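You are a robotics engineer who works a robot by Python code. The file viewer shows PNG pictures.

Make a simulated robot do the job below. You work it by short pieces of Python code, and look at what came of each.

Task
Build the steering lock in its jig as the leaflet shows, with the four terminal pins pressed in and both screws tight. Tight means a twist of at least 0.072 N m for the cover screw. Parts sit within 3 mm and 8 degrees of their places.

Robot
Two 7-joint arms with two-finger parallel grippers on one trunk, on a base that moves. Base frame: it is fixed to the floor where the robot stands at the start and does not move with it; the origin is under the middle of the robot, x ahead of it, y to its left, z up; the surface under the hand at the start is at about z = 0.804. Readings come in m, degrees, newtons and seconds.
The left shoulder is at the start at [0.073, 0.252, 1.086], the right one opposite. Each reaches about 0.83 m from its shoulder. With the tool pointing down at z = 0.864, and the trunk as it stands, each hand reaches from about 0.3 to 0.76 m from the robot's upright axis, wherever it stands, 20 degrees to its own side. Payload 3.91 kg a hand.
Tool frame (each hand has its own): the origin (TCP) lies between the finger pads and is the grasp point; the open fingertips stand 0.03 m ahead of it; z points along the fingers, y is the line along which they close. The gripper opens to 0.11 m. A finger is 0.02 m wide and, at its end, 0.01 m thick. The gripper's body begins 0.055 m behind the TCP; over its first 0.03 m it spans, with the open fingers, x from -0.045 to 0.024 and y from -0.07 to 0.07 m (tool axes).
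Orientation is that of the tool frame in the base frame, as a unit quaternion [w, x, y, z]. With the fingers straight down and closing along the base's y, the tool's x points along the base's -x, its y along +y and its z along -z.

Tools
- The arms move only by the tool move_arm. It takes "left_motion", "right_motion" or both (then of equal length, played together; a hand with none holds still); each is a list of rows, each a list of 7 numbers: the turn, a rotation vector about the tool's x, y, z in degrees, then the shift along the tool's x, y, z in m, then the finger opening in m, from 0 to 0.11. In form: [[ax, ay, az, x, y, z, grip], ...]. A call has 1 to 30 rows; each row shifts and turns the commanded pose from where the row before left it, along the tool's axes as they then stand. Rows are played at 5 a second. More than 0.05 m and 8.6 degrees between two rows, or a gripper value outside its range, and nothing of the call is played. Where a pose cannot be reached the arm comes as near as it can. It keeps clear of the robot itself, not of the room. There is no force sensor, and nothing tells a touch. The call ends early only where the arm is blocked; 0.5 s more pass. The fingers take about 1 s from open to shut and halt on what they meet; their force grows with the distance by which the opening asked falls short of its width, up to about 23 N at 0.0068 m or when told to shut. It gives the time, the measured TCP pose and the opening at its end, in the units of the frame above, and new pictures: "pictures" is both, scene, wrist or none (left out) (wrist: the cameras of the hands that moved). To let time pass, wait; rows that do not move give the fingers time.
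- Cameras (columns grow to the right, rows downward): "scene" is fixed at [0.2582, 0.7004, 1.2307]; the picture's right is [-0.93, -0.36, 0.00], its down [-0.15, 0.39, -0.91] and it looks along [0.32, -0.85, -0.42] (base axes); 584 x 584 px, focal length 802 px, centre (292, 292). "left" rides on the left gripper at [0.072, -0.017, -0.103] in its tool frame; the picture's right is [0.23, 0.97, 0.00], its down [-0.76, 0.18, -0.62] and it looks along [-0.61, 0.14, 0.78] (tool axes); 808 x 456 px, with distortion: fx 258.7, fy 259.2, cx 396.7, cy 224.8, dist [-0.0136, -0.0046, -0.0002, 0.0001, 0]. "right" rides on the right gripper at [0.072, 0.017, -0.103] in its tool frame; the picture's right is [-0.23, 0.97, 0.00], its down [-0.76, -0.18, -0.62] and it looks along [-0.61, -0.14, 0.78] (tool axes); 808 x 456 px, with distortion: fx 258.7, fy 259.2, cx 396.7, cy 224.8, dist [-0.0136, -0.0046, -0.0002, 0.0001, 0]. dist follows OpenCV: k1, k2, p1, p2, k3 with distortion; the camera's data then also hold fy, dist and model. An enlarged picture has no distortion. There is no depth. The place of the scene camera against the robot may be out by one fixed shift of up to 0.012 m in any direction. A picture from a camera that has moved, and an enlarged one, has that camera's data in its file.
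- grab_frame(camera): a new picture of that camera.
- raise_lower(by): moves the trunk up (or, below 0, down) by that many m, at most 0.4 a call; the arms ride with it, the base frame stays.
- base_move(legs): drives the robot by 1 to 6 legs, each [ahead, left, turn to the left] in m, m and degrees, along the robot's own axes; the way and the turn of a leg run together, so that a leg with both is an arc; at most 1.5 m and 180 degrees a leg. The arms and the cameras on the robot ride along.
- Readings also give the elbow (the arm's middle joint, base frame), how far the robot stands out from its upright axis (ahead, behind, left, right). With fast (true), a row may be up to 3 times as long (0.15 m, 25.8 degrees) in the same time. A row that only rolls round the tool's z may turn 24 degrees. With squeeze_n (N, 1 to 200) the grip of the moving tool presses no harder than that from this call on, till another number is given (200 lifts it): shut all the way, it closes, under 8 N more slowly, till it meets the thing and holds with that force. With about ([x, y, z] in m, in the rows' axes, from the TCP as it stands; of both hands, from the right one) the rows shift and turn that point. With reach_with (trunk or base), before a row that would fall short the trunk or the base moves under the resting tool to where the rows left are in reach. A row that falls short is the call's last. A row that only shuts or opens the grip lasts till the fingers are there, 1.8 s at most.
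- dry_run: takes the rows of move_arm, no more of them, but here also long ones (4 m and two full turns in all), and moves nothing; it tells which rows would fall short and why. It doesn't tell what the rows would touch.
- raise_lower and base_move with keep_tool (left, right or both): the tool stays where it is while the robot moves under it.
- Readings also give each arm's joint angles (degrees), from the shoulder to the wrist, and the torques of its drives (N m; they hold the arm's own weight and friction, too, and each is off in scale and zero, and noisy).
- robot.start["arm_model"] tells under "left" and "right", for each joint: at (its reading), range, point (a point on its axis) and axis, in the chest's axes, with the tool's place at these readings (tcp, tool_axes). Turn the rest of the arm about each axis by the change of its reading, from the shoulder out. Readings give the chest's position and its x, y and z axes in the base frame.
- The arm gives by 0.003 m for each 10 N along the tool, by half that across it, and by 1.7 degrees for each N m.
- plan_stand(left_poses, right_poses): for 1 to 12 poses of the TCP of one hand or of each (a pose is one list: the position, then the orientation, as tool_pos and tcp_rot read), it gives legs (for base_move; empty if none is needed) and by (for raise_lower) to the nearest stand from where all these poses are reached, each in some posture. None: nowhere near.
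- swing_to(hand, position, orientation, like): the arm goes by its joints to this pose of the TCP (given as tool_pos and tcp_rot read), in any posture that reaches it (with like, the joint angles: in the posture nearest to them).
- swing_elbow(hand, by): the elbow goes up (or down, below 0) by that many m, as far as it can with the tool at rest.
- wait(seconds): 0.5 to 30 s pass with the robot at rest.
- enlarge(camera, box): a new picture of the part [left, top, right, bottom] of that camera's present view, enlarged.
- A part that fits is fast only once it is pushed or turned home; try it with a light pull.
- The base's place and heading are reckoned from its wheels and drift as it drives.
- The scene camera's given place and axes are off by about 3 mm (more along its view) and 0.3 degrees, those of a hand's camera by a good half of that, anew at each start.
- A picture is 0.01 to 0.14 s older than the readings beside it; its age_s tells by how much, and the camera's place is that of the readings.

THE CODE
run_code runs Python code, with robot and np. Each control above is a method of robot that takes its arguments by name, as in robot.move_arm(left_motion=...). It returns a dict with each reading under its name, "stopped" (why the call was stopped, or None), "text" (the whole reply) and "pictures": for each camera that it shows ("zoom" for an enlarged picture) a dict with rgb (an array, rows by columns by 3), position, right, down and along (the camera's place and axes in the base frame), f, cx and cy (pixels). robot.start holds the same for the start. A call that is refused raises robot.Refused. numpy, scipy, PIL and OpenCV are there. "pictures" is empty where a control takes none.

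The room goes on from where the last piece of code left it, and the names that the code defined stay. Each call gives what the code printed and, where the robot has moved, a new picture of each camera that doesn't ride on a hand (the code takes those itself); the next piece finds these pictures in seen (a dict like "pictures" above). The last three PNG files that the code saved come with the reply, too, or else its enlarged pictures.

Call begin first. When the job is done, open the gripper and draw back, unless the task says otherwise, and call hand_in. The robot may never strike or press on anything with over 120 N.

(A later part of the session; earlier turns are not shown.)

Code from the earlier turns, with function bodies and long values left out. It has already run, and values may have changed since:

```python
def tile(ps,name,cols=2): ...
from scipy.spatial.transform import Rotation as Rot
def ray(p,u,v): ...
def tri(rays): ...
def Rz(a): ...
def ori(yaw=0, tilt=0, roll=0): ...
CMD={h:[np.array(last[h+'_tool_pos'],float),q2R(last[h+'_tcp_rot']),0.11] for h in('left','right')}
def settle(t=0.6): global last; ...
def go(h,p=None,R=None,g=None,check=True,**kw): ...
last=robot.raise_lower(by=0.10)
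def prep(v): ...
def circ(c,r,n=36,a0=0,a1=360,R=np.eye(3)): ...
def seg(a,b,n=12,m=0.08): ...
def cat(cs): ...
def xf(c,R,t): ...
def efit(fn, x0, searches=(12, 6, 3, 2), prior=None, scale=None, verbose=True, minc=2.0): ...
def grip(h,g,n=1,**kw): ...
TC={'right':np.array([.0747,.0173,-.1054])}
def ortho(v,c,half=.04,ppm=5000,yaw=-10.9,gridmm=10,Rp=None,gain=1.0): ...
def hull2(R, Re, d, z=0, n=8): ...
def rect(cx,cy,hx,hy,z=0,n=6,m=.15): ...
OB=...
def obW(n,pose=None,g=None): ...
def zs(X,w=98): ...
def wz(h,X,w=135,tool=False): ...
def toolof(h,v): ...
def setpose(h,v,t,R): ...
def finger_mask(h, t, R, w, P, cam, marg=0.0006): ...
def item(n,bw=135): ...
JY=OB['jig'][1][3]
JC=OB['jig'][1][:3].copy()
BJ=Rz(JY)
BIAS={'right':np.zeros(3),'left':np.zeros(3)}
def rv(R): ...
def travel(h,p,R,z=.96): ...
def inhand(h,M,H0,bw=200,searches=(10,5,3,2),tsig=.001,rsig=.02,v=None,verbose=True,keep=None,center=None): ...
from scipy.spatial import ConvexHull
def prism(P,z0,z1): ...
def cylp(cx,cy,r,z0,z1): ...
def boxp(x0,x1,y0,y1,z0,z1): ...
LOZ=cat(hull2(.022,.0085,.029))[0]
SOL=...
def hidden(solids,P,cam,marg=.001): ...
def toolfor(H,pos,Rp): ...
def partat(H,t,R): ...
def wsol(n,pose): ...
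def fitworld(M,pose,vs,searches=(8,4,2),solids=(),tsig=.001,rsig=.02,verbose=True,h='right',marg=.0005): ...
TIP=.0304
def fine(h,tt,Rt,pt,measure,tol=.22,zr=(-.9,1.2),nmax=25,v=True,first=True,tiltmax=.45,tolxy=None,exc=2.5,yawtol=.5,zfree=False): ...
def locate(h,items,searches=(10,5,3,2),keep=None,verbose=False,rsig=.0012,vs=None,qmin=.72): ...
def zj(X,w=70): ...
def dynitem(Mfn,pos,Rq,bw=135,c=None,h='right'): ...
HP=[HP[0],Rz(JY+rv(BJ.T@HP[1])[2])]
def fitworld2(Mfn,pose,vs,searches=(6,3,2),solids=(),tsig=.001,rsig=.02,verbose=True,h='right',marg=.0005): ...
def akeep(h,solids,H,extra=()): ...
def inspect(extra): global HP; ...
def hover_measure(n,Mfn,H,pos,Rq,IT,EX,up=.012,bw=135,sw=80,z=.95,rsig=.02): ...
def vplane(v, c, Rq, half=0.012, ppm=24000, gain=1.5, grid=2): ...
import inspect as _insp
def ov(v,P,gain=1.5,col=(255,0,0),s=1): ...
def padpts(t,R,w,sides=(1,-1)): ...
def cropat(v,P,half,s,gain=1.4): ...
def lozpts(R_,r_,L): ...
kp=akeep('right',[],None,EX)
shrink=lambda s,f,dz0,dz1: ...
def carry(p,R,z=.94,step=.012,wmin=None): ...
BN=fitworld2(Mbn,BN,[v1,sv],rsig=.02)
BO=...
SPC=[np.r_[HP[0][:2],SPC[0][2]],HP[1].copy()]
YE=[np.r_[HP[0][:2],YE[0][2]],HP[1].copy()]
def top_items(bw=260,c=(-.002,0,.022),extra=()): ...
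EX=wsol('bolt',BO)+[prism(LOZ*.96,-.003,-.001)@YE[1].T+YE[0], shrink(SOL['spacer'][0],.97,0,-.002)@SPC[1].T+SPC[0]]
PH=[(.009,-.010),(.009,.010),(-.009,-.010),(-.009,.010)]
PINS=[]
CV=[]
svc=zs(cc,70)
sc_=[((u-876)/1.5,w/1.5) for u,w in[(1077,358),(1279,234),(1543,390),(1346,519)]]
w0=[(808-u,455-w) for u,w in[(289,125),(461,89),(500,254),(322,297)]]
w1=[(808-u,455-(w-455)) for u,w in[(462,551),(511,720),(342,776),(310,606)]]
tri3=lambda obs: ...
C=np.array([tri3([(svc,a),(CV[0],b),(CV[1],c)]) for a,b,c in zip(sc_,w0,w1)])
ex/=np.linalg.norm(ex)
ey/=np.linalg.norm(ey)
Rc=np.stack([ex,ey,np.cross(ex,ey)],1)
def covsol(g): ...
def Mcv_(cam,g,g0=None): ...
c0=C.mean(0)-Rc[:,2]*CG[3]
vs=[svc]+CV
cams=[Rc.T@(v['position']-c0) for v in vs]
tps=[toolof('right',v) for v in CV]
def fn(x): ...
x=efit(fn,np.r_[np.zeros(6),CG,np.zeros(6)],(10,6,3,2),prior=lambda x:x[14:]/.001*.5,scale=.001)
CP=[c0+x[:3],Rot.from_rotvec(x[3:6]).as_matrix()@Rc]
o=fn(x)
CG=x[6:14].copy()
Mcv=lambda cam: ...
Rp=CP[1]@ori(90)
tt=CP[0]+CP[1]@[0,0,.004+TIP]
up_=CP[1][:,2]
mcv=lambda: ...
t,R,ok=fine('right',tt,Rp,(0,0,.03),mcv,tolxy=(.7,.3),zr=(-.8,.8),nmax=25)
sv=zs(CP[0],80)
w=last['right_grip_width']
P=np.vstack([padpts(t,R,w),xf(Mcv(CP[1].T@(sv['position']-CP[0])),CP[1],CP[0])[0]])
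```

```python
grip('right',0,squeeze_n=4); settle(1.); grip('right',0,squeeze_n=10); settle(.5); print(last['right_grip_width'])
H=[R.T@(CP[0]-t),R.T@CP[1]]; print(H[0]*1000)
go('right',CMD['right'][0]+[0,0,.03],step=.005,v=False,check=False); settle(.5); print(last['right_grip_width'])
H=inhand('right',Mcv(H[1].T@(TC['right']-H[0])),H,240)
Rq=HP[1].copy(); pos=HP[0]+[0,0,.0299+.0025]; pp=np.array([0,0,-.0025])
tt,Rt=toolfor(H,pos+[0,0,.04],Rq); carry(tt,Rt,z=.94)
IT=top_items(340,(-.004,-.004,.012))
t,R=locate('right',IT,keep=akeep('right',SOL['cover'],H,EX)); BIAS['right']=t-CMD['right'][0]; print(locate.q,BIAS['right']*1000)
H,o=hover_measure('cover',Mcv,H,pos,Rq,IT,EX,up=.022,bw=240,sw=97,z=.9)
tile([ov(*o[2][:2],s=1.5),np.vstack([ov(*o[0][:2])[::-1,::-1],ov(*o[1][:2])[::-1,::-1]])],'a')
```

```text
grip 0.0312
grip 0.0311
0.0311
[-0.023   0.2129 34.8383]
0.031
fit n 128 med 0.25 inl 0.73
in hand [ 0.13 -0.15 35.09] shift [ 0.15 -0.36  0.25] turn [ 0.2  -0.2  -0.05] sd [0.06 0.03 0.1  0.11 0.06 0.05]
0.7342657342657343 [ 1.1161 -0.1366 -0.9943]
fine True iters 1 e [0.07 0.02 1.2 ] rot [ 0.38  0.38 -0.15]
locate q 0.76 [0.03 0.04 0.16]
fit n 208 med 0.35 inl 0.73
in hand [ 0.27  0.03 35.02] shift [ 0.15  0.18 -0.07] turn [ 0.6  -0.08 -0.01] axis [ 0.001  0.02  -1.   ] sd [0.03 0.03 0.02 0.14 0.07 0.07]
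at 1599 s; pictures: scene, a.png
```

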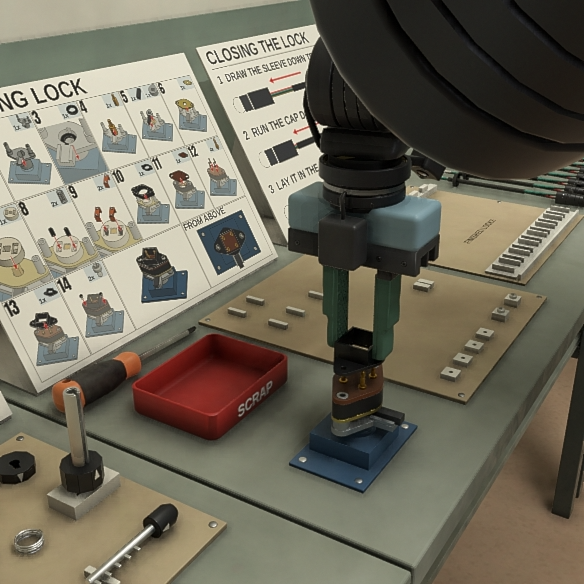

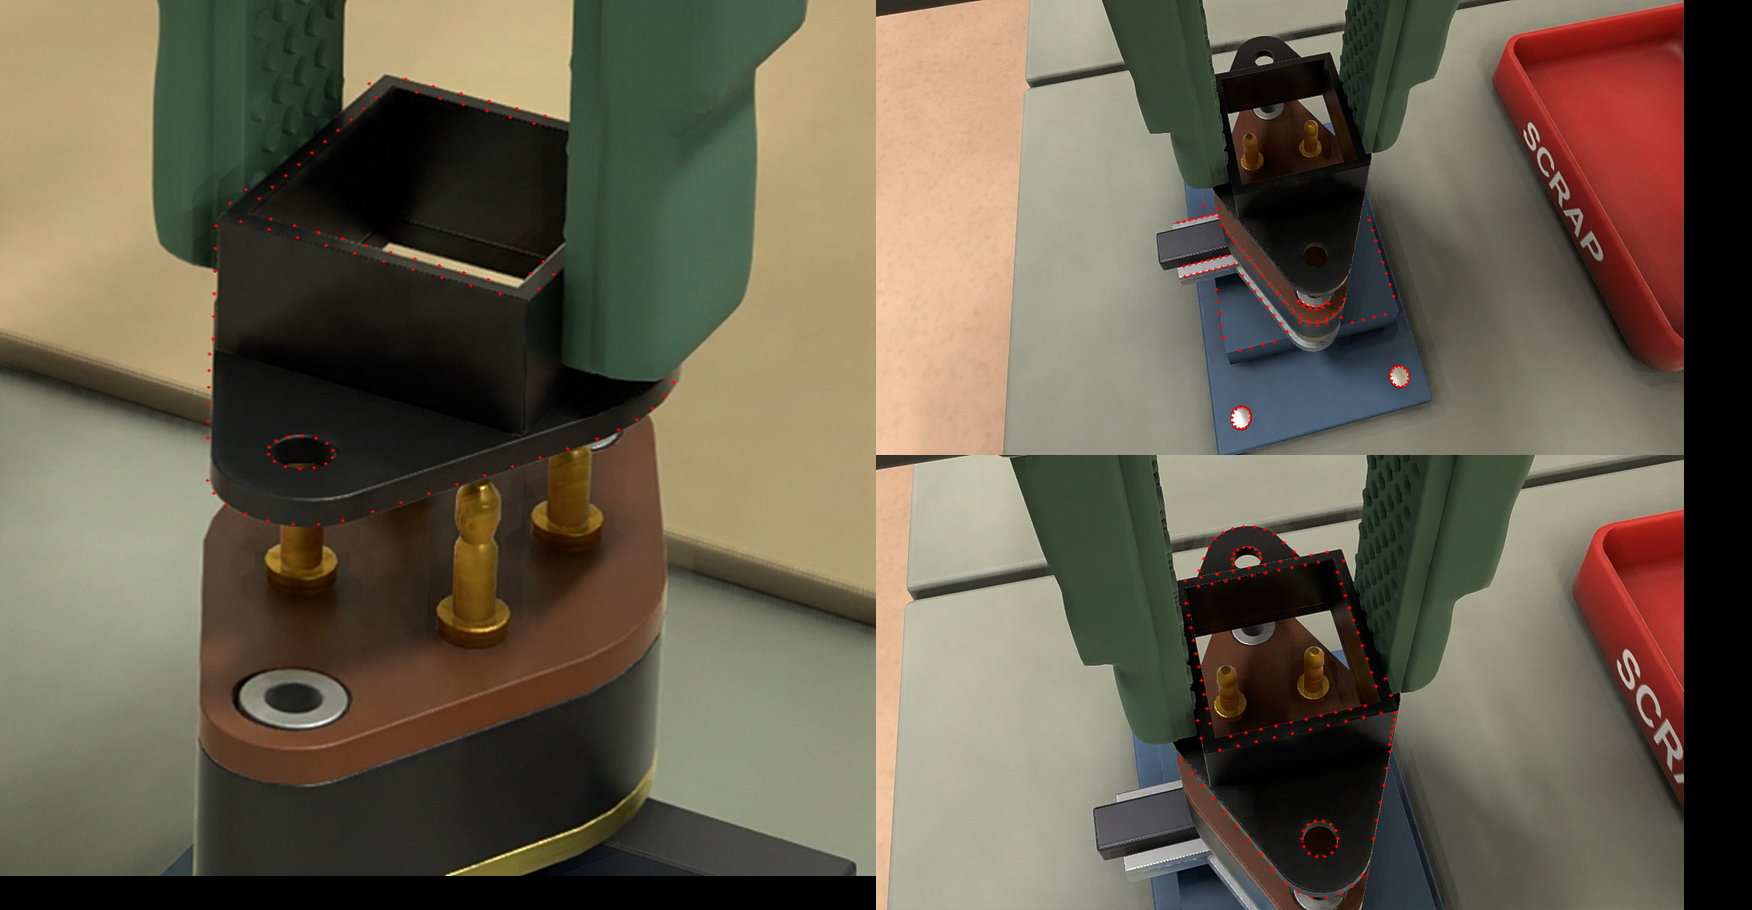

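```python
wv,sv=o[1][0],o[2][0]; t,R=toolof('right',wv); w=last['right_grip_width']
Hn=[H[0].copy(),ori(90).T.copy()]
a,b=partat(Hn,t,R); cams=[np.round(b.T@(v['position']-a),3) for v in(wv,sv)]
ks_=[~finger_mask('right',t,R,w,xf(Mcv_(c,CG),b,a)[0],v['position'],.0012) for c,v in zip(cams,(wv,sv))]
pose=lambda x:(Hn[0]+x[:3],Rot.from_rotvec(x[3:6]).as_matrix()@Hn[1])
def fn(x):
    a,b=partat(pose(x),t,R); out=[]
    for c,v,k in zip(cams,(wv,sv),ks_):
        P,T=xf(Mcv_(c,x[6:],CG),b,a); out.append((v,P[k],T[k]))
    return out
x=efit(fn,np.r_[np.zeros(6),CG],(5,3,2),scale=.001,prior=lambda x:np.r_[x[3]/.003,x[5]/.003,(x[6:]-CG)/.0003]*.5); print(x[:3]*1000,np.degrees(x[3:6]),x[6:]*1000,efit.sd*1000)
oo=fn(x); H=pose(x); print(H[0]*1000)
tile([cropat(*oo[0][:2],230,3.6,2.2)[::-1,::-1],cropat(*oo[1][:2],230,3.6,2.2)],'a')
```

```text
fit n 200 med 0.35 inl 0.77
[-0.0722 -0.0972 -0.0802] [ 1.283  -0.3225 -0.7979] [15.5411 16.6718  1.9002 14.0523  3.0603  2.5507 21.5382  8.1141] [0.028  0.0266 0.0783 2.6407 1.6659 1.1656 0.0395 0.0381 0.0399 0.0795 0.0895 0.0448 0.0884 0.0419]
[ 0.1986 -0.0711 34.94  ]
at 1599 s; pictures: a.png
```

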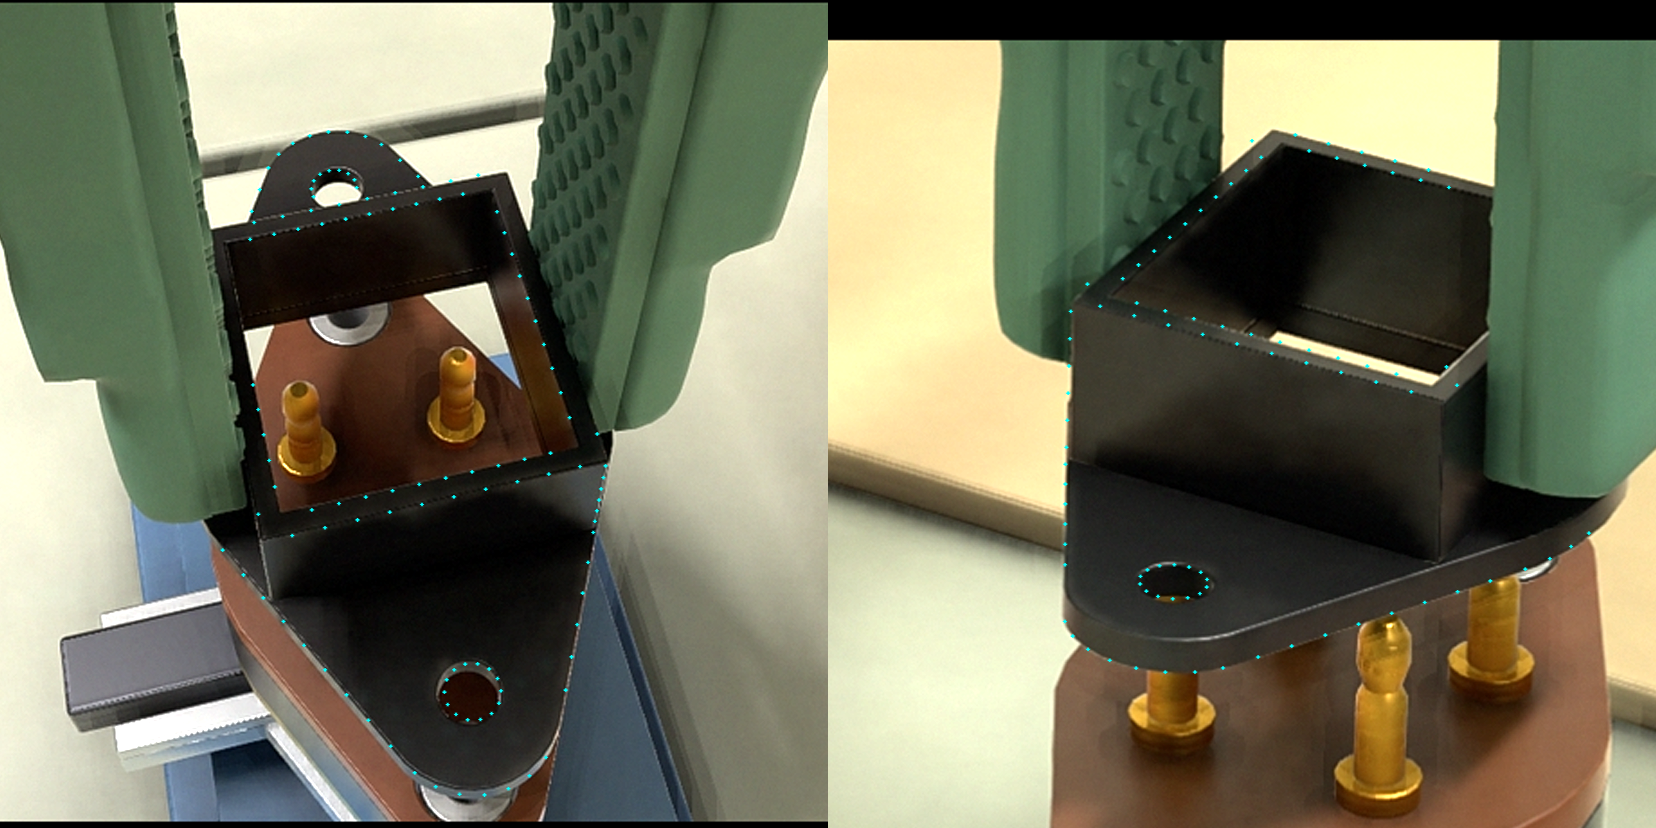

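```python
LZ=ConvexHull(lozpts(.0219,.0084,.029)).equations
def cov_inside(Q,g,m=.00012):
    x,y,z=abs(Q[...,0]),abs(Q[...,1]),Q[...,2]
    win=(x<g[0]-g[2]+m)&(y<g[1]-g[2]+m)
    sh=(x<g[0]-m)&(y<g[1]-m)&(z>-m)&(z<g[3]-m)
    al=np.arcsin((g[6]-g[7])/.029); c,s=np.cos(al),np.sin(al); u=-x*s+y*c
    d=np.where(u<0,np.hypot(x,y)-g[6],np.where(u>.029*c,np.hypot(x,y-.029)-g[7],x*c+y*s-g[6]))
    fl=(d<-m)&(z<-m)&(z>-g[4]+m)&(np.hypot(x,y-.029)>g[5]+m)
    return (sh|fl)&~win
def cov_edges(g):
    cs=[]
    for z in (0,-g[4]): cs+=hull2(g[6],g[7],.029,z,n=10)+[circ((0,s*.029,z),g[5],20) for s in(1,-1)]
    cs+=rect(0,0,g[0],g[1],g[3],n=12,m=.06)+rect(0,0,g[0]-g[2],g[1]-g[2],g[3],n=12,m=.08)+rect(0,0,g[0]-g[2],g[1]-g[2],-g[4],n=12,m=.08)
    cs+=[seg((a*g[0],b*g[1],0),(a*g[0],b*g[1],g[3]),8) for a in(1,-1) for b in(1,-1)]
    return cat(cs)
def silmask(P,cam,inside):
    d=P-cam; d/=np.linalg.norm(d,axis=1)[:,None]; s=np.linspace(-.06,.06,601)
    return ~inside(P[:,None]+d[:,None]*s[None,:,None]).any(1)
CG=np.array([.0156,.0166,.0018,.014,.0027,.0028,.0218,.0083])
def Mcv(cam):
    P,T=cov_edges(CG); k=silmask(P,cam,lambda Q:cov_inside(Q,CG)); return P[k],T[k]
E0=cov_edges(CG)[0]
ks_=[silmask(E0,c,lambda Q:cov_inside(Q,CG))&~finger_mask('right',t,R,w,E0@b.T+a,v['position'],.0012) for c,v in zip(cams,(wv,sv))]
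def fn(x):
    a,b=partat(pose(x),t,R); P,T=xf(cov_edges(x[6:]),b,a); return [(v,P[k],T[k]) for v,k in zip((wv,sv),ks_)]
x=efit(fn,np.r_[np.zeros(6),CG],(5,3,2),scale=.001,prior=lambda x:np.r_[x[3]/.005,x[5]/.005,(x[6:]-CG)/.0003]*.5); print(x[:3]*1000,np.degrees(x[3:6]),x[6:]*1000,efit.sd*1000)
oo=fn(x); H=pose(x); print(H[0]*1000)
tile([cropat(*oo[0][:2],230,3.6,2.2)[::-1,::-1],cropat(*oo[1][:2],230,3.6,2.2)],'a')
```

```text
fit n 232 med 0.37 inl 0.75
[ 0.0221 -0.1022 -0.6006] [ 1.1503  0.0798 -0.5743] [15.4349 16.5566  1.7948 13.4974  3.3331  2.9188 21.437   8.1248] [0.0238 0.02   0.0938 3.1999 1.1953 0.949  0.0617 0.0533 0.0748 0.0961 0.1076 0.0541 0.0342 0.0301]
[ 0.2928 -0.0762 34.4196]
at 1599 s; pictures: a.png
```

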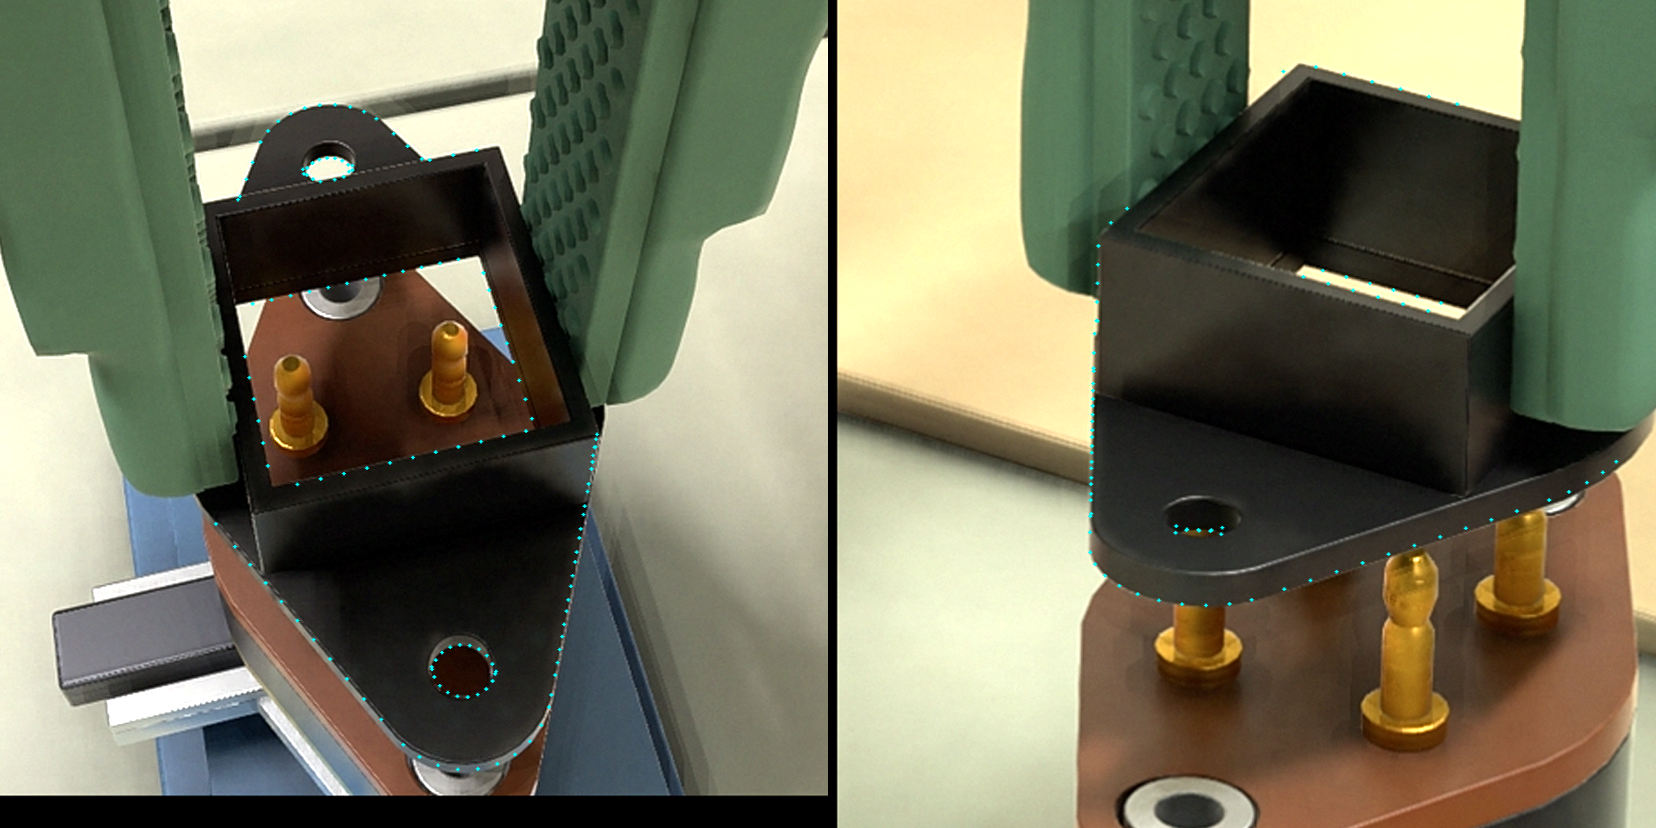

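```python
CG=np.array([.0155,.0166,.0018,.0138,.003,.0028,.0216,.0082]); SOL['cover']=covsol(CG)
H=[np.array([.00027,-.00003,.0347]),Rot.from_rotvec(np.radians([.5,0,-.45])).as_matrix()@ori(90).T]
pos=HP[0]+[0,0,.0299+.003]; pp=np.array([0,0,-.003]); kpc=akeep('right',SOL['cover'],H,EX); IT=top_items(340,(-.004,-.004,.012)); mc=lambda:locate('right',IT,keep=kpc)
pt=H[0]+H[1]@pp
tt,Rt=toolfor(H,pos+[0,0,.018],Rq); t,R,ok=fine('right',tt,Rt,pt,mc,tol=.6,zr=(-1,2))
tt,Rt=toolfor(H,pos+[0,0,.0035],Rq); go('right',tt-BIAS['right'],step=.004,v=False,check=False); settle(.5)
t,R,ok=fine('right',tt,Rt,pt,mc,tol=.35,zr=(-.9,1.2),yawtol=.3,first=False); print(locate.q)
tt,Rt=toolfor(H,pos+[0,0,.0007],Rq); t,R,ok=fine('right',tt,Rt,pt,mc,tol=.25,zr=(-.7,.45),yawtol=.3,exc=1.5); print(locate.q); print(fine.log.round(2))
a,b=partat(H,t,R); pA=HP[0]+HP[1]@[0,-.029,.0299]; pB=HP[0]+HP[1]@[0,.029,.0299]
wv=setpose('right',wz('right',pA),t,R); sv=zj(pB,50)
def holeP(v,p_,s): return np.vstack([circ(p_,.00267,24)[0],circ(a+b@[0,s*.029,0],.0028,40)[0]])
tile([cropat(wv,holeP(wv,pA,-1),110,7,2.)[::-1,::-1],cropat(sv,holeP(sv,pB,1),150,5.1,2.)],'a')
```

```text
fine True iters 1 e [-0.19 -0.09 -0.76] rot [0.44 0.43 0.13]
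fine True iters 7 e [ 0.03 -0.1   1.  ] rot [-0.11  0.27  0.02]
0.8518518518518519
fine True iters 9 e [-0.04  0.02 -0.37] rot [-0.15  0.42  0.1 ]
0.868421052631579
[[-0.92  0.06  0.66]
 [ 0.71 -0.12 -0.5 ]
 [-0.29 -1.26  0.53]
 [ 0.48  0.95 -0.51]
 [ 0.5   0.82 -0.46]
 [-0.53 -0.06 -0.41]
 [-0.52  0.1  -0.42]
 [-0.56  0.25  0.02]
 [-0.17 -1.15 -0.06]
 [-0.04  0.02 -0.37]]
at 1624 s; pictures: scene, a.png
```

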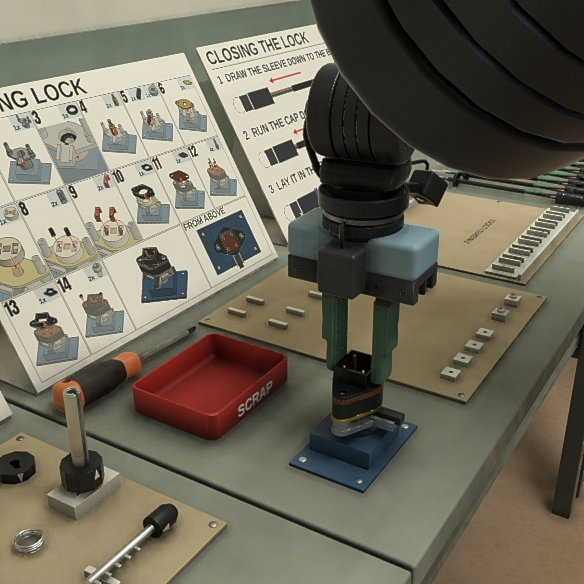

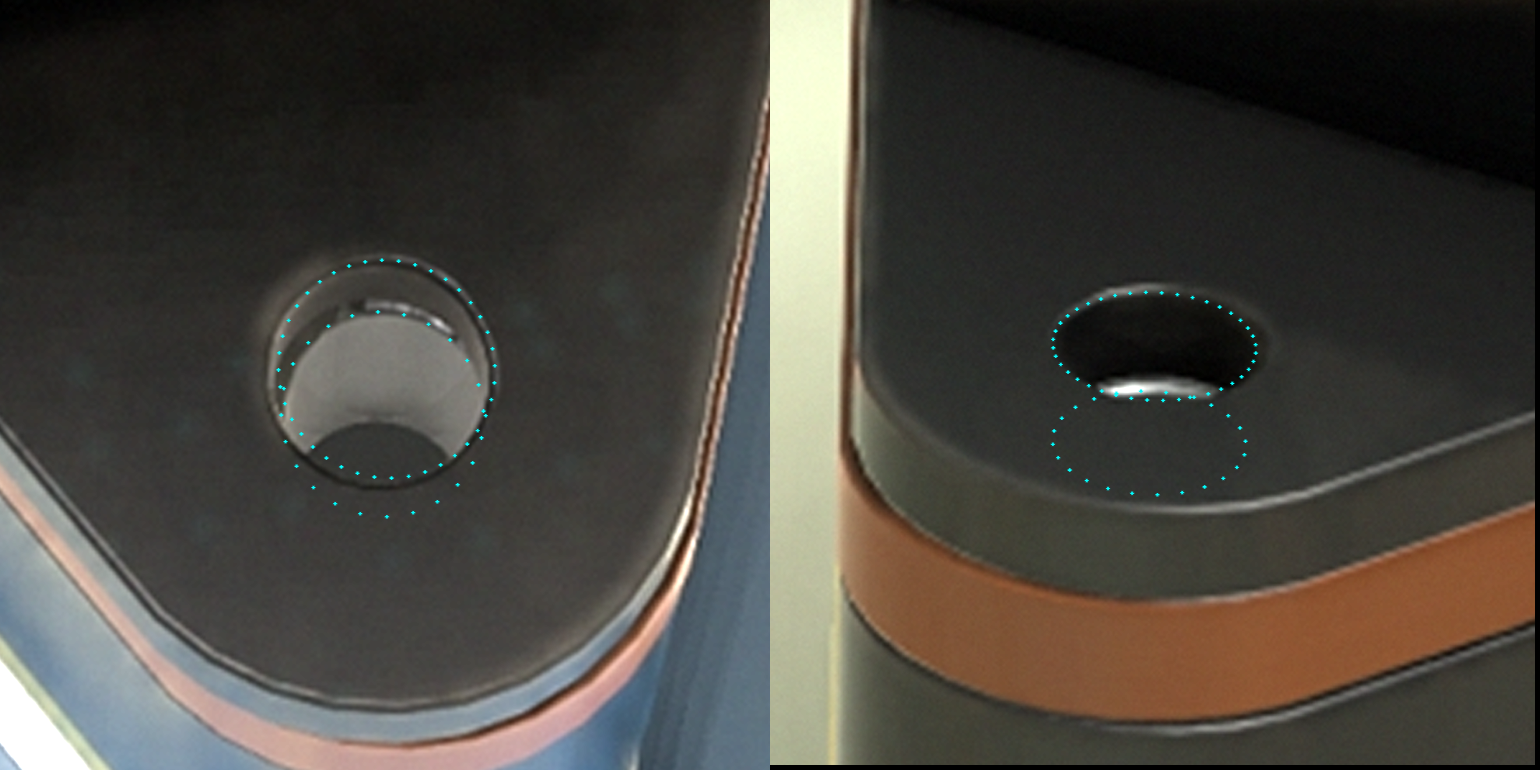

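```python
grip('right',.04,squeeze_n=10); settle(1.)
go('right',CMD['right'][0]+[0,0,.04],step=.008,v=False); grip('right',.08,squeeze_n=20)
COV=[HP[0]+[0,0,.0329],HP[1].copy()]
def look_holes():
    ims=[]; out=[]
    for s in(-1,1):
        ph=HP[0]+HP[1]@[0,s*.029,.0299]; Rt=ori(JY); p=ph+[0,0,.062]-Rt@np.r_[TC['right'][:2],0]
        go('right',p,Rt,v=False); settle(.5)
        t,R=locate('right',[item('jig',300)],keep=lambda P,cam:~hidden(wsol('housing',HP)+wsol('bolt',BO)+wsol('spacer',SPC)+wsol('cover',COV),P,cam,.0015))
        v=setpose('right',wz('right',ph),t,R); out.append(v); print(locate.q,(v['position']-ph)*1000)
        ims.append(ortho(v,ph,.010,38000,JY,1,gain=1.8))
    tile(ims,'a'); return out
LH=look_holes()
```

```text
grip 0.0399
grip 0.0796
0.9782608695652174 [ -0.2425   0.7134 167.645 ]
0.8679245283018868 [ -0.9006  -0.4894 166.1475]
at 1632 s; pictures: scene, a.png
```

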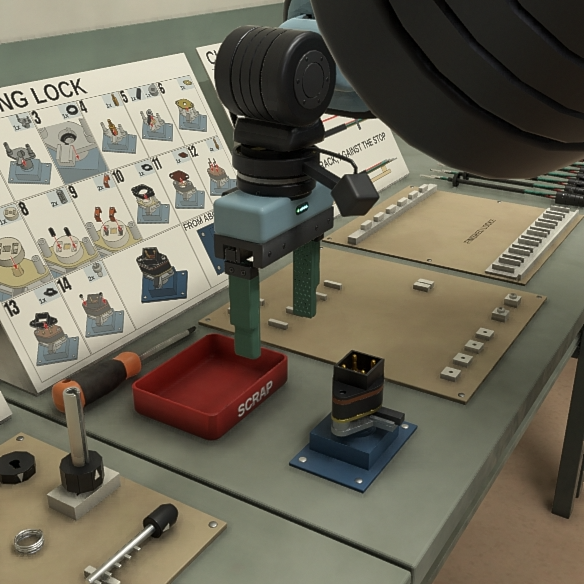

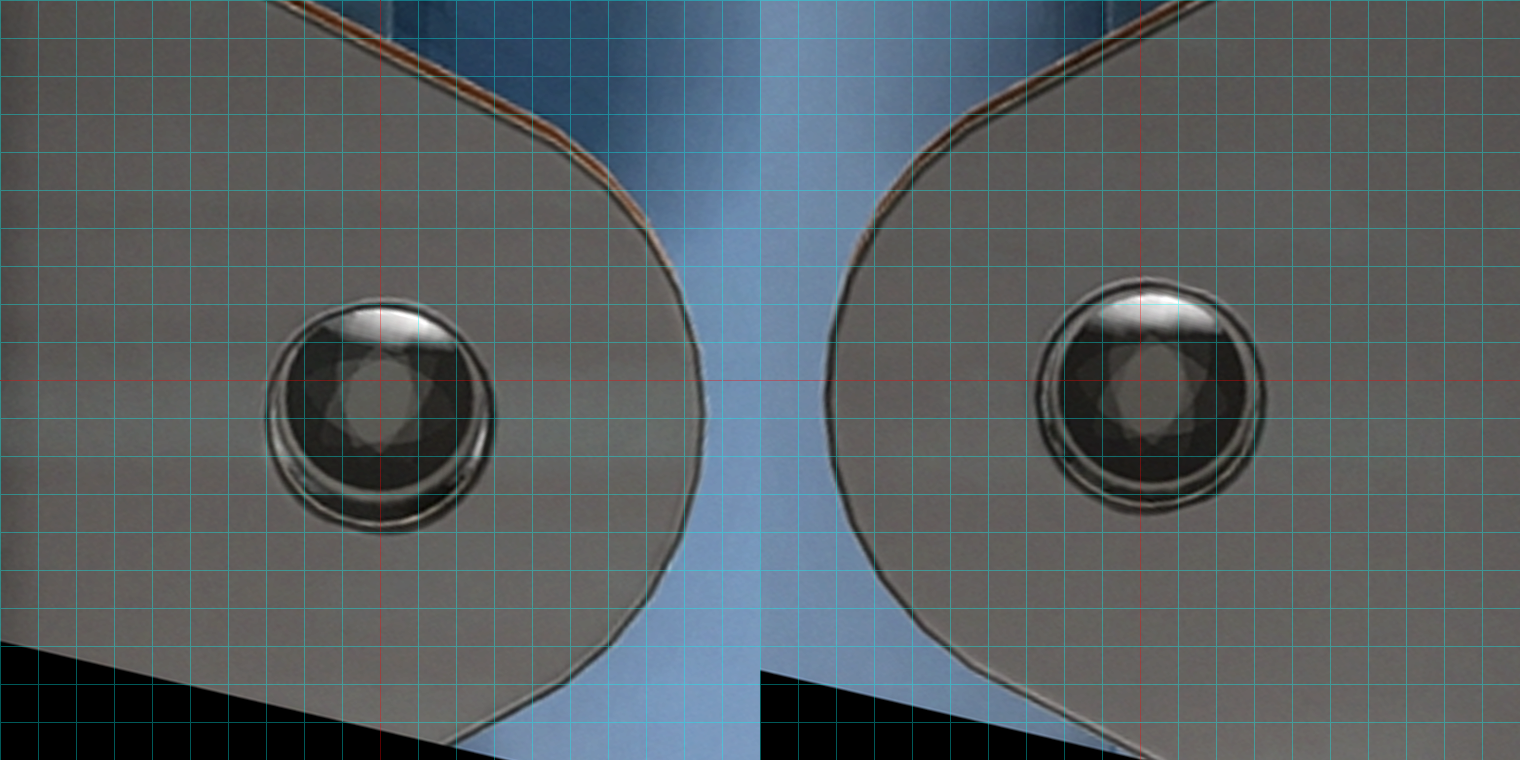

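```python
def refit_cov(extra=()):
    global COV,SPC,YE,BN,EX,kp
    grip('right',.08,squeeze_n=20); go('right',HP[0]+[0,0,.10],ori(JY),v=False); settle(.5)
    v1,sv=inspect(wsol('bolt',BO)+wsol('yel',YE)+wsol('spacer',SPC)+wsol('brown',BN)+wsol('cover',COV)+list(extra))
    ps=[s@BN[1].T+BN[0]+BN[1]@[*PH[k],0] for k in PINS for s in SOL['pin']]
    COV=fitworld2(Mcv,COV,[v1,sv],rsig=[.004,.004,.02],solids=ps+list(extra)); o=fitworld.o
    SPC=[np.r_[HP[0][:2],SPC[0][2]],HP[1].copy()]; YE=[np.r_[HP[0][:2],YE[0][2]],HP[1].copy()]
    EX=wsol('bolt',BO)+[prism(LOZ*.96,-.003,-.001)@YE[1].T+YE[0], shrink(SOL['spacer'][0],.97,0,-.002)@SPC[1].T+SPC[0]]+ps+list(extra)
    kp=akeep('right',[],None,EX); return o
o=refit_cov(); tile([ov(*o[0][:2])[::-1,::-1],ov(*o[1][:2])],'c')
n='sc1'; p=OB[n][1]; Rp=ori(JY+90); tt=p[:3]+[0,0,.0008+TIP]
travel('right',tt+[0,0,.03],Rp,z=.95); grip('right',.03,squeeze_n=12); settle(.5)
SS=[cylp(0,0,.0048,0,.0045)+OB[k][1][:3] for k in('sc1','sc2')]
msc=lambda:locate('right',[item('sc1',135),item('sc2',135)],keep=lambda P,cam:~hidden(SS,P,cam,.0004),rsig=.002)
t,R=msc(); BIAS['right']=t-CMD['right'][0]; print(locate.q,locate.sd*1000,BIAS['right']*1000,OB[n][2])
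sv=zs(p[:3]+[0,0,.002],40)
tile([vplane(sv,p[:3],Rz(np.degrees(np.arctan2(*(sv['position']-p[:3])[1::-1]))-90),half=.012,ppm=25000),ortho(locate.o[0][0],p[:3]+[0,0,.004],.012,25000,JY,2,gain=1.2),ortho(locate.o[1][0],OB['sc2'][1][:3]+[0,0,.004],.012,25000,JY,2,gain=1.2)],'a',3)
```

```text
grip 0.0796
fit n 33 med 0.05 inl 1.0
pose rel jig [ 0.02 -0.37 17.17] rot [0.13 0.13 0.72] sd [0.04 0.04 0.25 0.44 0.47 0.1 ]
q 0.69 pose rel housing [-0.4   0.05 33.02] rot [-0.07 -0.67 -0.23] sd [0.04 0.05 0.07 0.12 0.14 0.1 ]
grip 0.0301
0.9375 [0.0168 0.0205 0.0954 1.9816 1.2176 0.372 ] [0.7613 2.9934 0.7504] [0.0079]
at 1642 s; pictures: scene, c.png, a.png
```

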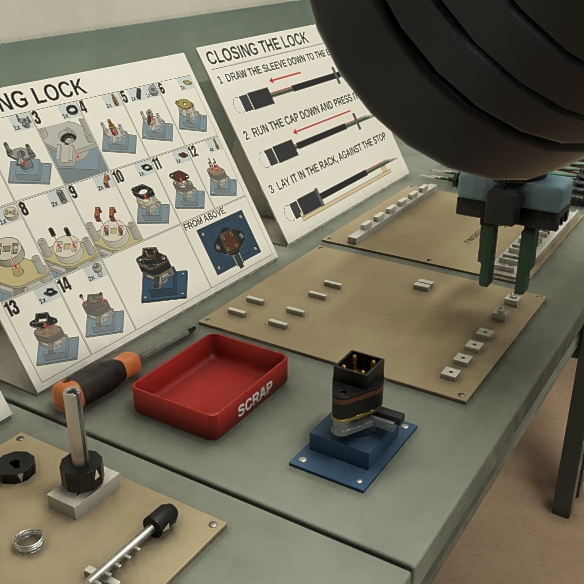

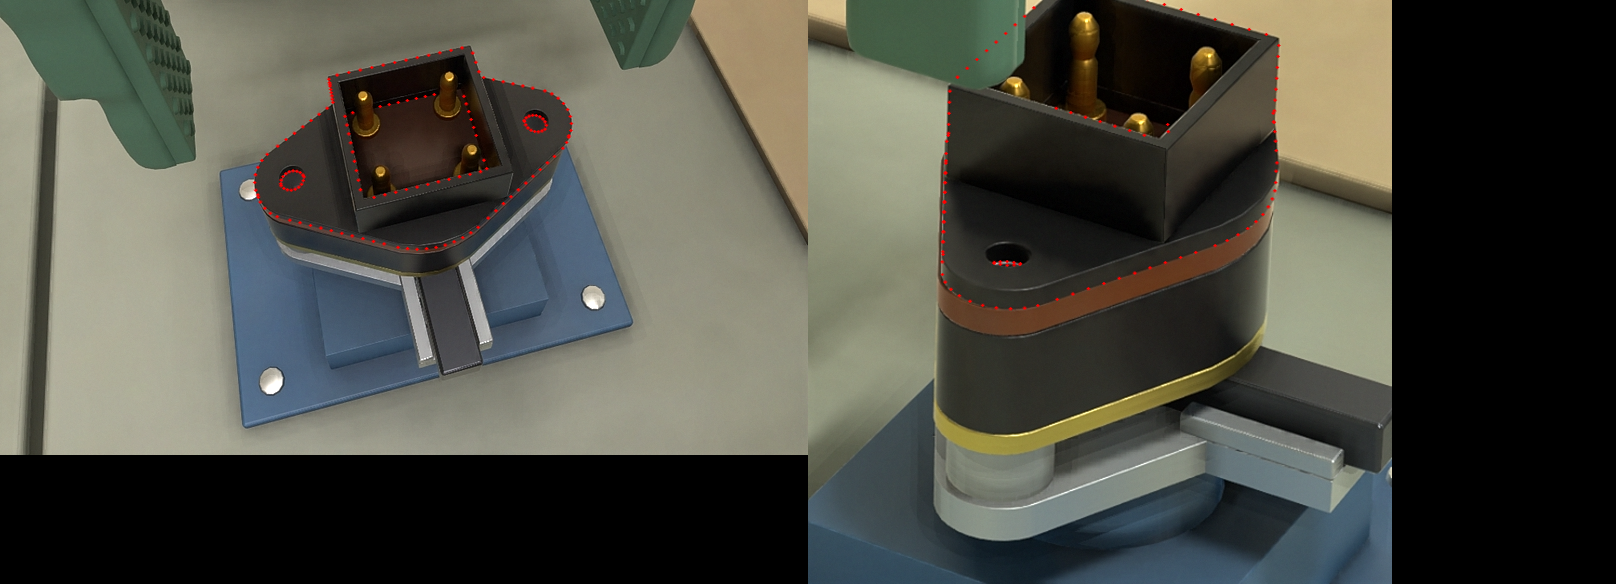

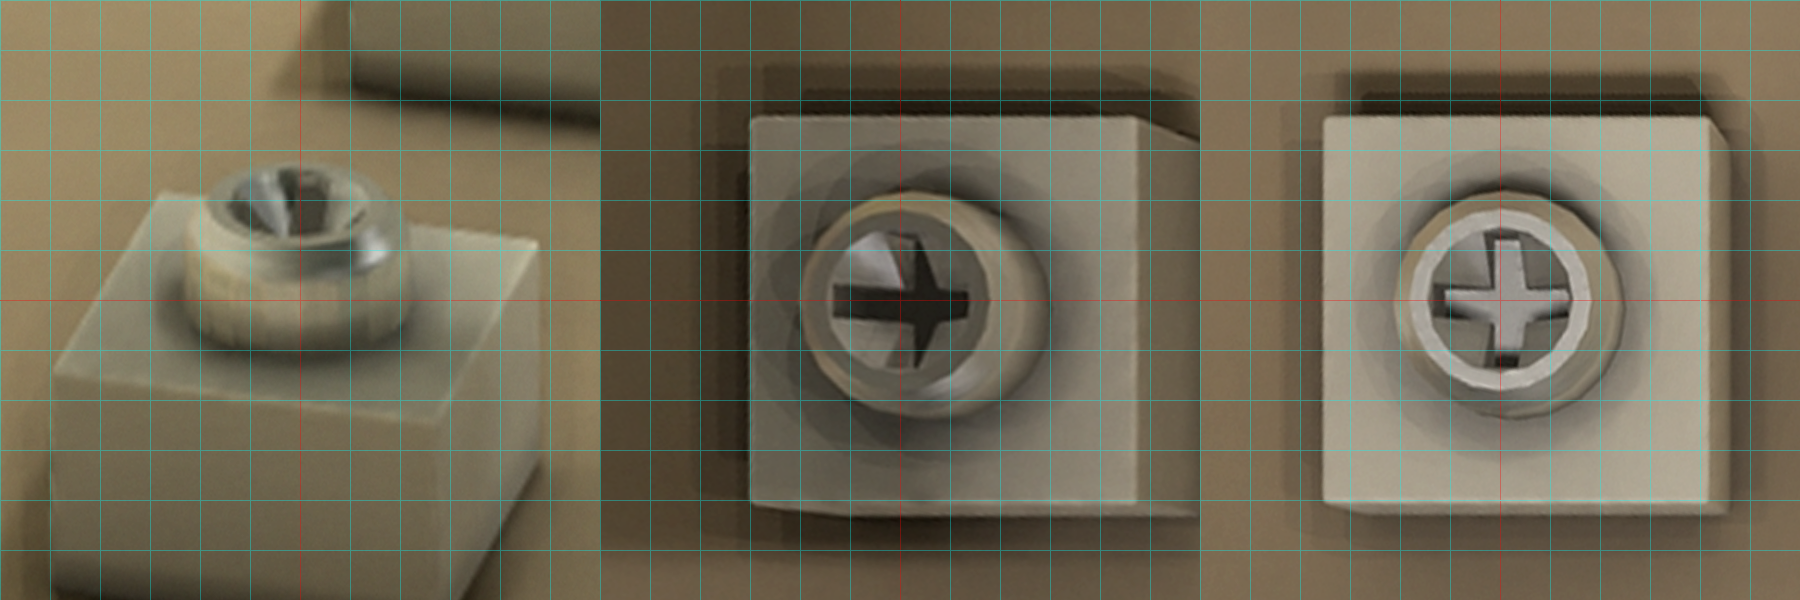

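```python
HP[0][2]=JC[2]+.01693; COV=[np.r_[COV[0][:2],HP[0][2]+.0329],Rz(JY+rv(BJ.T@COV[1])[2])]
def screw_pick(n,xo):
    p=OB[n][1]; Rp=ori(JY+90); tt=p[:3]+[0,0,.0004+TIP]-Rp@[xo,0,0]
    grip('right',.022,squeeze_n=12); settle(.3)
    t,R,ok=fine('right',tt+[0,0,.008],Rp,(xo,0,.03),msc,tol=1.,zr=(-1.5,1.5)); print(locate.q)
    t,R,ok=fine('right',tt,Rp,(xo,0,.03),msc,tolxy=(.7,.25),zr=(-.3,.5),nmax=25,tiltmax=.3); print(locate.q,ok); print(fine.log.round(2))
    sv=zs(p[:3]+[0,0,.002],40); w=last['right_grip_width']; P=np.vstack([padpts(t,R,w),obW(n)[0]])
    tile([ov(sv,P,s=1.5),ov(locate.o[0][0],P)[::-1,::-1]],'a')
    return t,R,ok
t,R,ok=screw_pick('sc1',-.003)
```

```text
grip 0.0223
Traceback (most recent call last):
  File "code191", line 10, in <module>
    t,R,ok=screw_pick('sc1',-.003)
           ~~~~~~~~~~^^^^^^^^^^^^^
  File "code191", line 4, in screw_pick
    grip('right',.022,squeeze_n=12); settle(.3)
                                     ~~~~~~^^^^
  File "code12", line 9, in settle
    last=robot.wait(seconds=t)
Refused: 0.3 is not a number from 0.5 to 30
at 1643 s; pictures: scene
```

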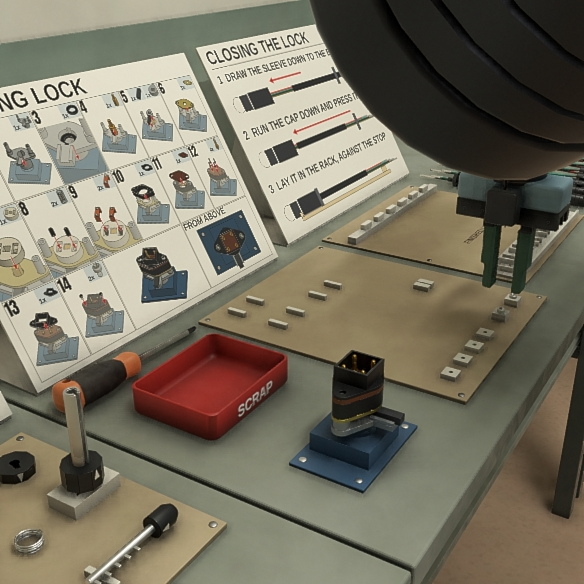

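```python
def screw_pick(n,xo):
    p=OB[n][1]; Rp=ori(JY+90); tt=p[:3]+[0,0,.0004+TIP]-Rp@[xo,0,0]
    grip('right',.026,squeeze_n=12); settle(.5)
    t,R,ok=fine('right',tt+[0,0,.008],Rp,(xo,0,.03),msc,tol=1.,zr=(-1.5,1.5)); print(locate.q)
    t,R,ok=fine('right',tt,Rp,(xo,0,.03),msc,tolxy=(.7,.25),zr=(-.3,.5),nmax=25,tiltmax=.3); print(locate.q,ok); print(fine.log.round(2))
    sv=zs(p[:3]+[0,0,.002],40); w=last['right_grip_width']; P=np.vstack([padpts(t,R,w),obW(n)[0]])
    tile([ov(sv,P,s=1.5),ov(locate.o[0][0],P)[::-1,::-1]],'a')
    return t,R,ok
t,R,ok=screw_pick('sc1',-.003)
```

```text
grip 0.0264
fine True iters 1 e [0.   0.6  0.05] rot [ 0.32  0.23 -0.28]
0.9047619047619048
fine True iters 2 e [ 0.56  0.42 -0.26] rot [ 0.04  0.32 -0.35]
0.8548387096774194 True
[[-0.41  1.3  -1.34]
 [ 0.58  0.42 -1.29]
 [ 0.56  0.42 -0.26]]
at 1649 s; pictures: scene, a.png
```

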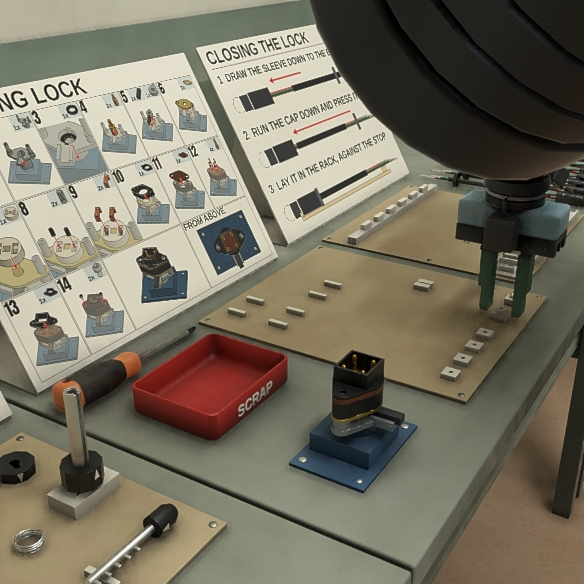

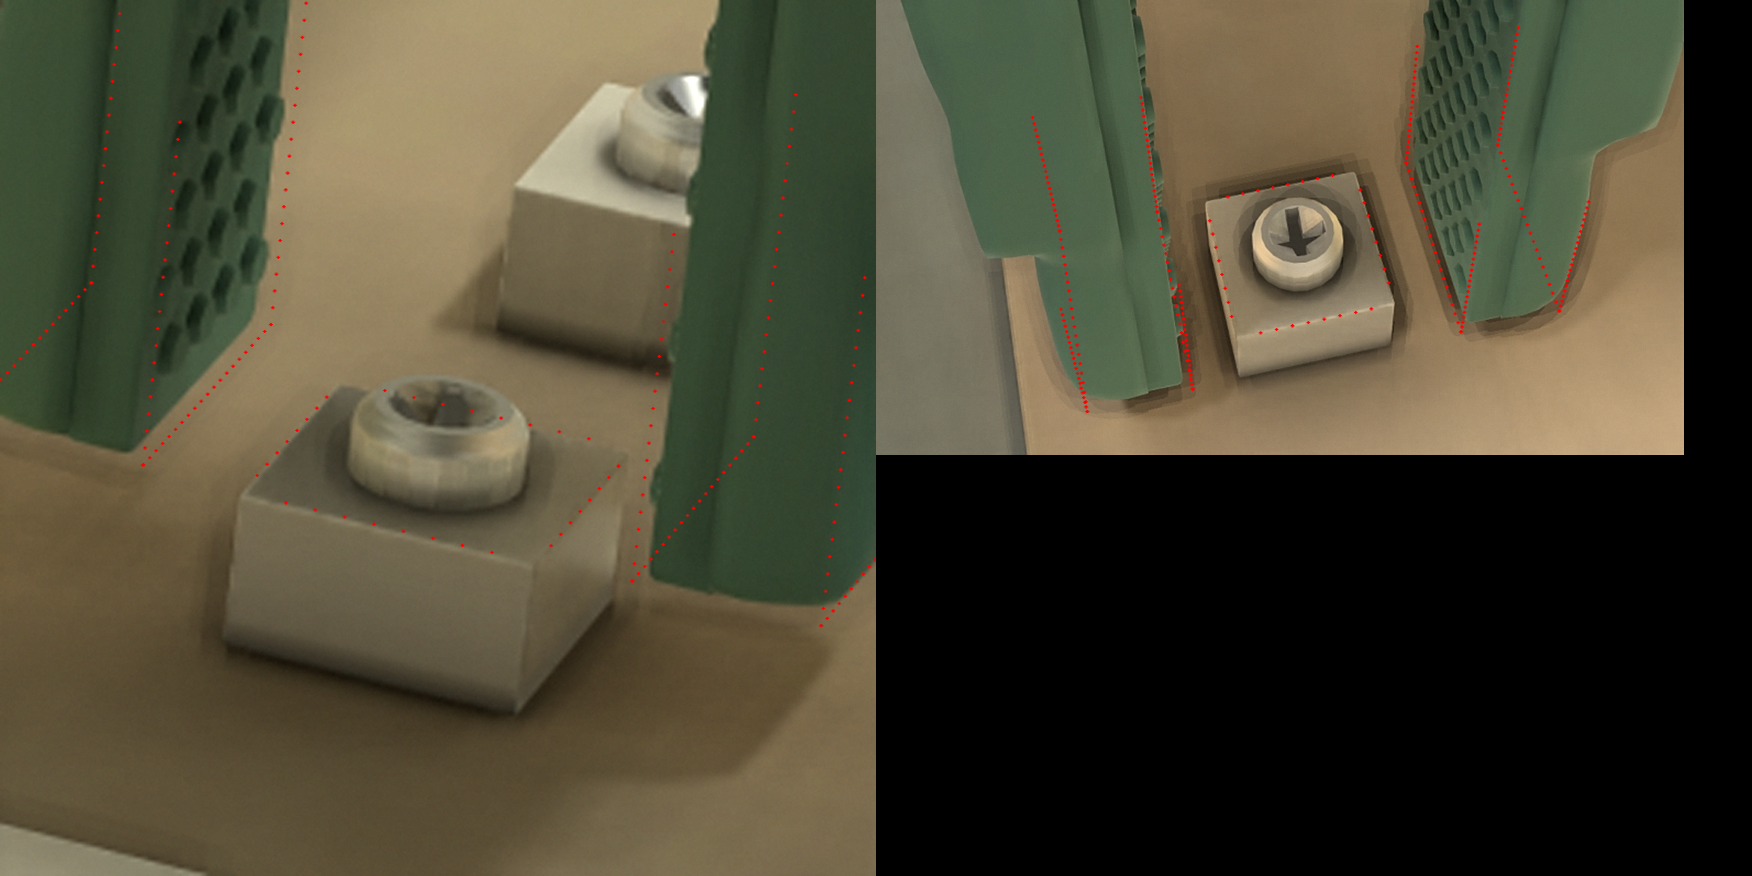

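```python
n='sc1'; p=OB[n][1]
grip('right',0,squeeze_n=3); settle(1.5); print(last['right_grip_width'])
assert last['right_grip_width']<.0105
grip('right',0,squeeze_n=5); settle(.5)
H=[R.T@(p[:3]-t),R.T@Rz(JY)]; print(H[0]*1000,last['right_grip_width'])
go('right',CMD['right'][0]+[0,0,.014],step=.003,v=False,check=False); settle(.5); print(last['right_grip_width'])
t,R=msc(); print(locate.q)
wv=setpose('right',wz('right',H[0],tool=True),t,R); c=t+R@H[0]; sv=zs(c,40)
tile([vplane(sv,c,Rz(np.degrees(np.arctan2(*(sv['position']-c)[1::-1]))-90),half=.014,ppm=25000,grid=1),cropat(wv,circ(c,.0045,24)[0],110,6.3)[::-1,::-1]],'a')
```

```text
grip 0.0084
0.0084
grip 0.0084
[-2.3299  0.2111 30.5441] 0.0084
0.0084
0.9736842105263158
at 1655 s; pictures: scene, a.png
```

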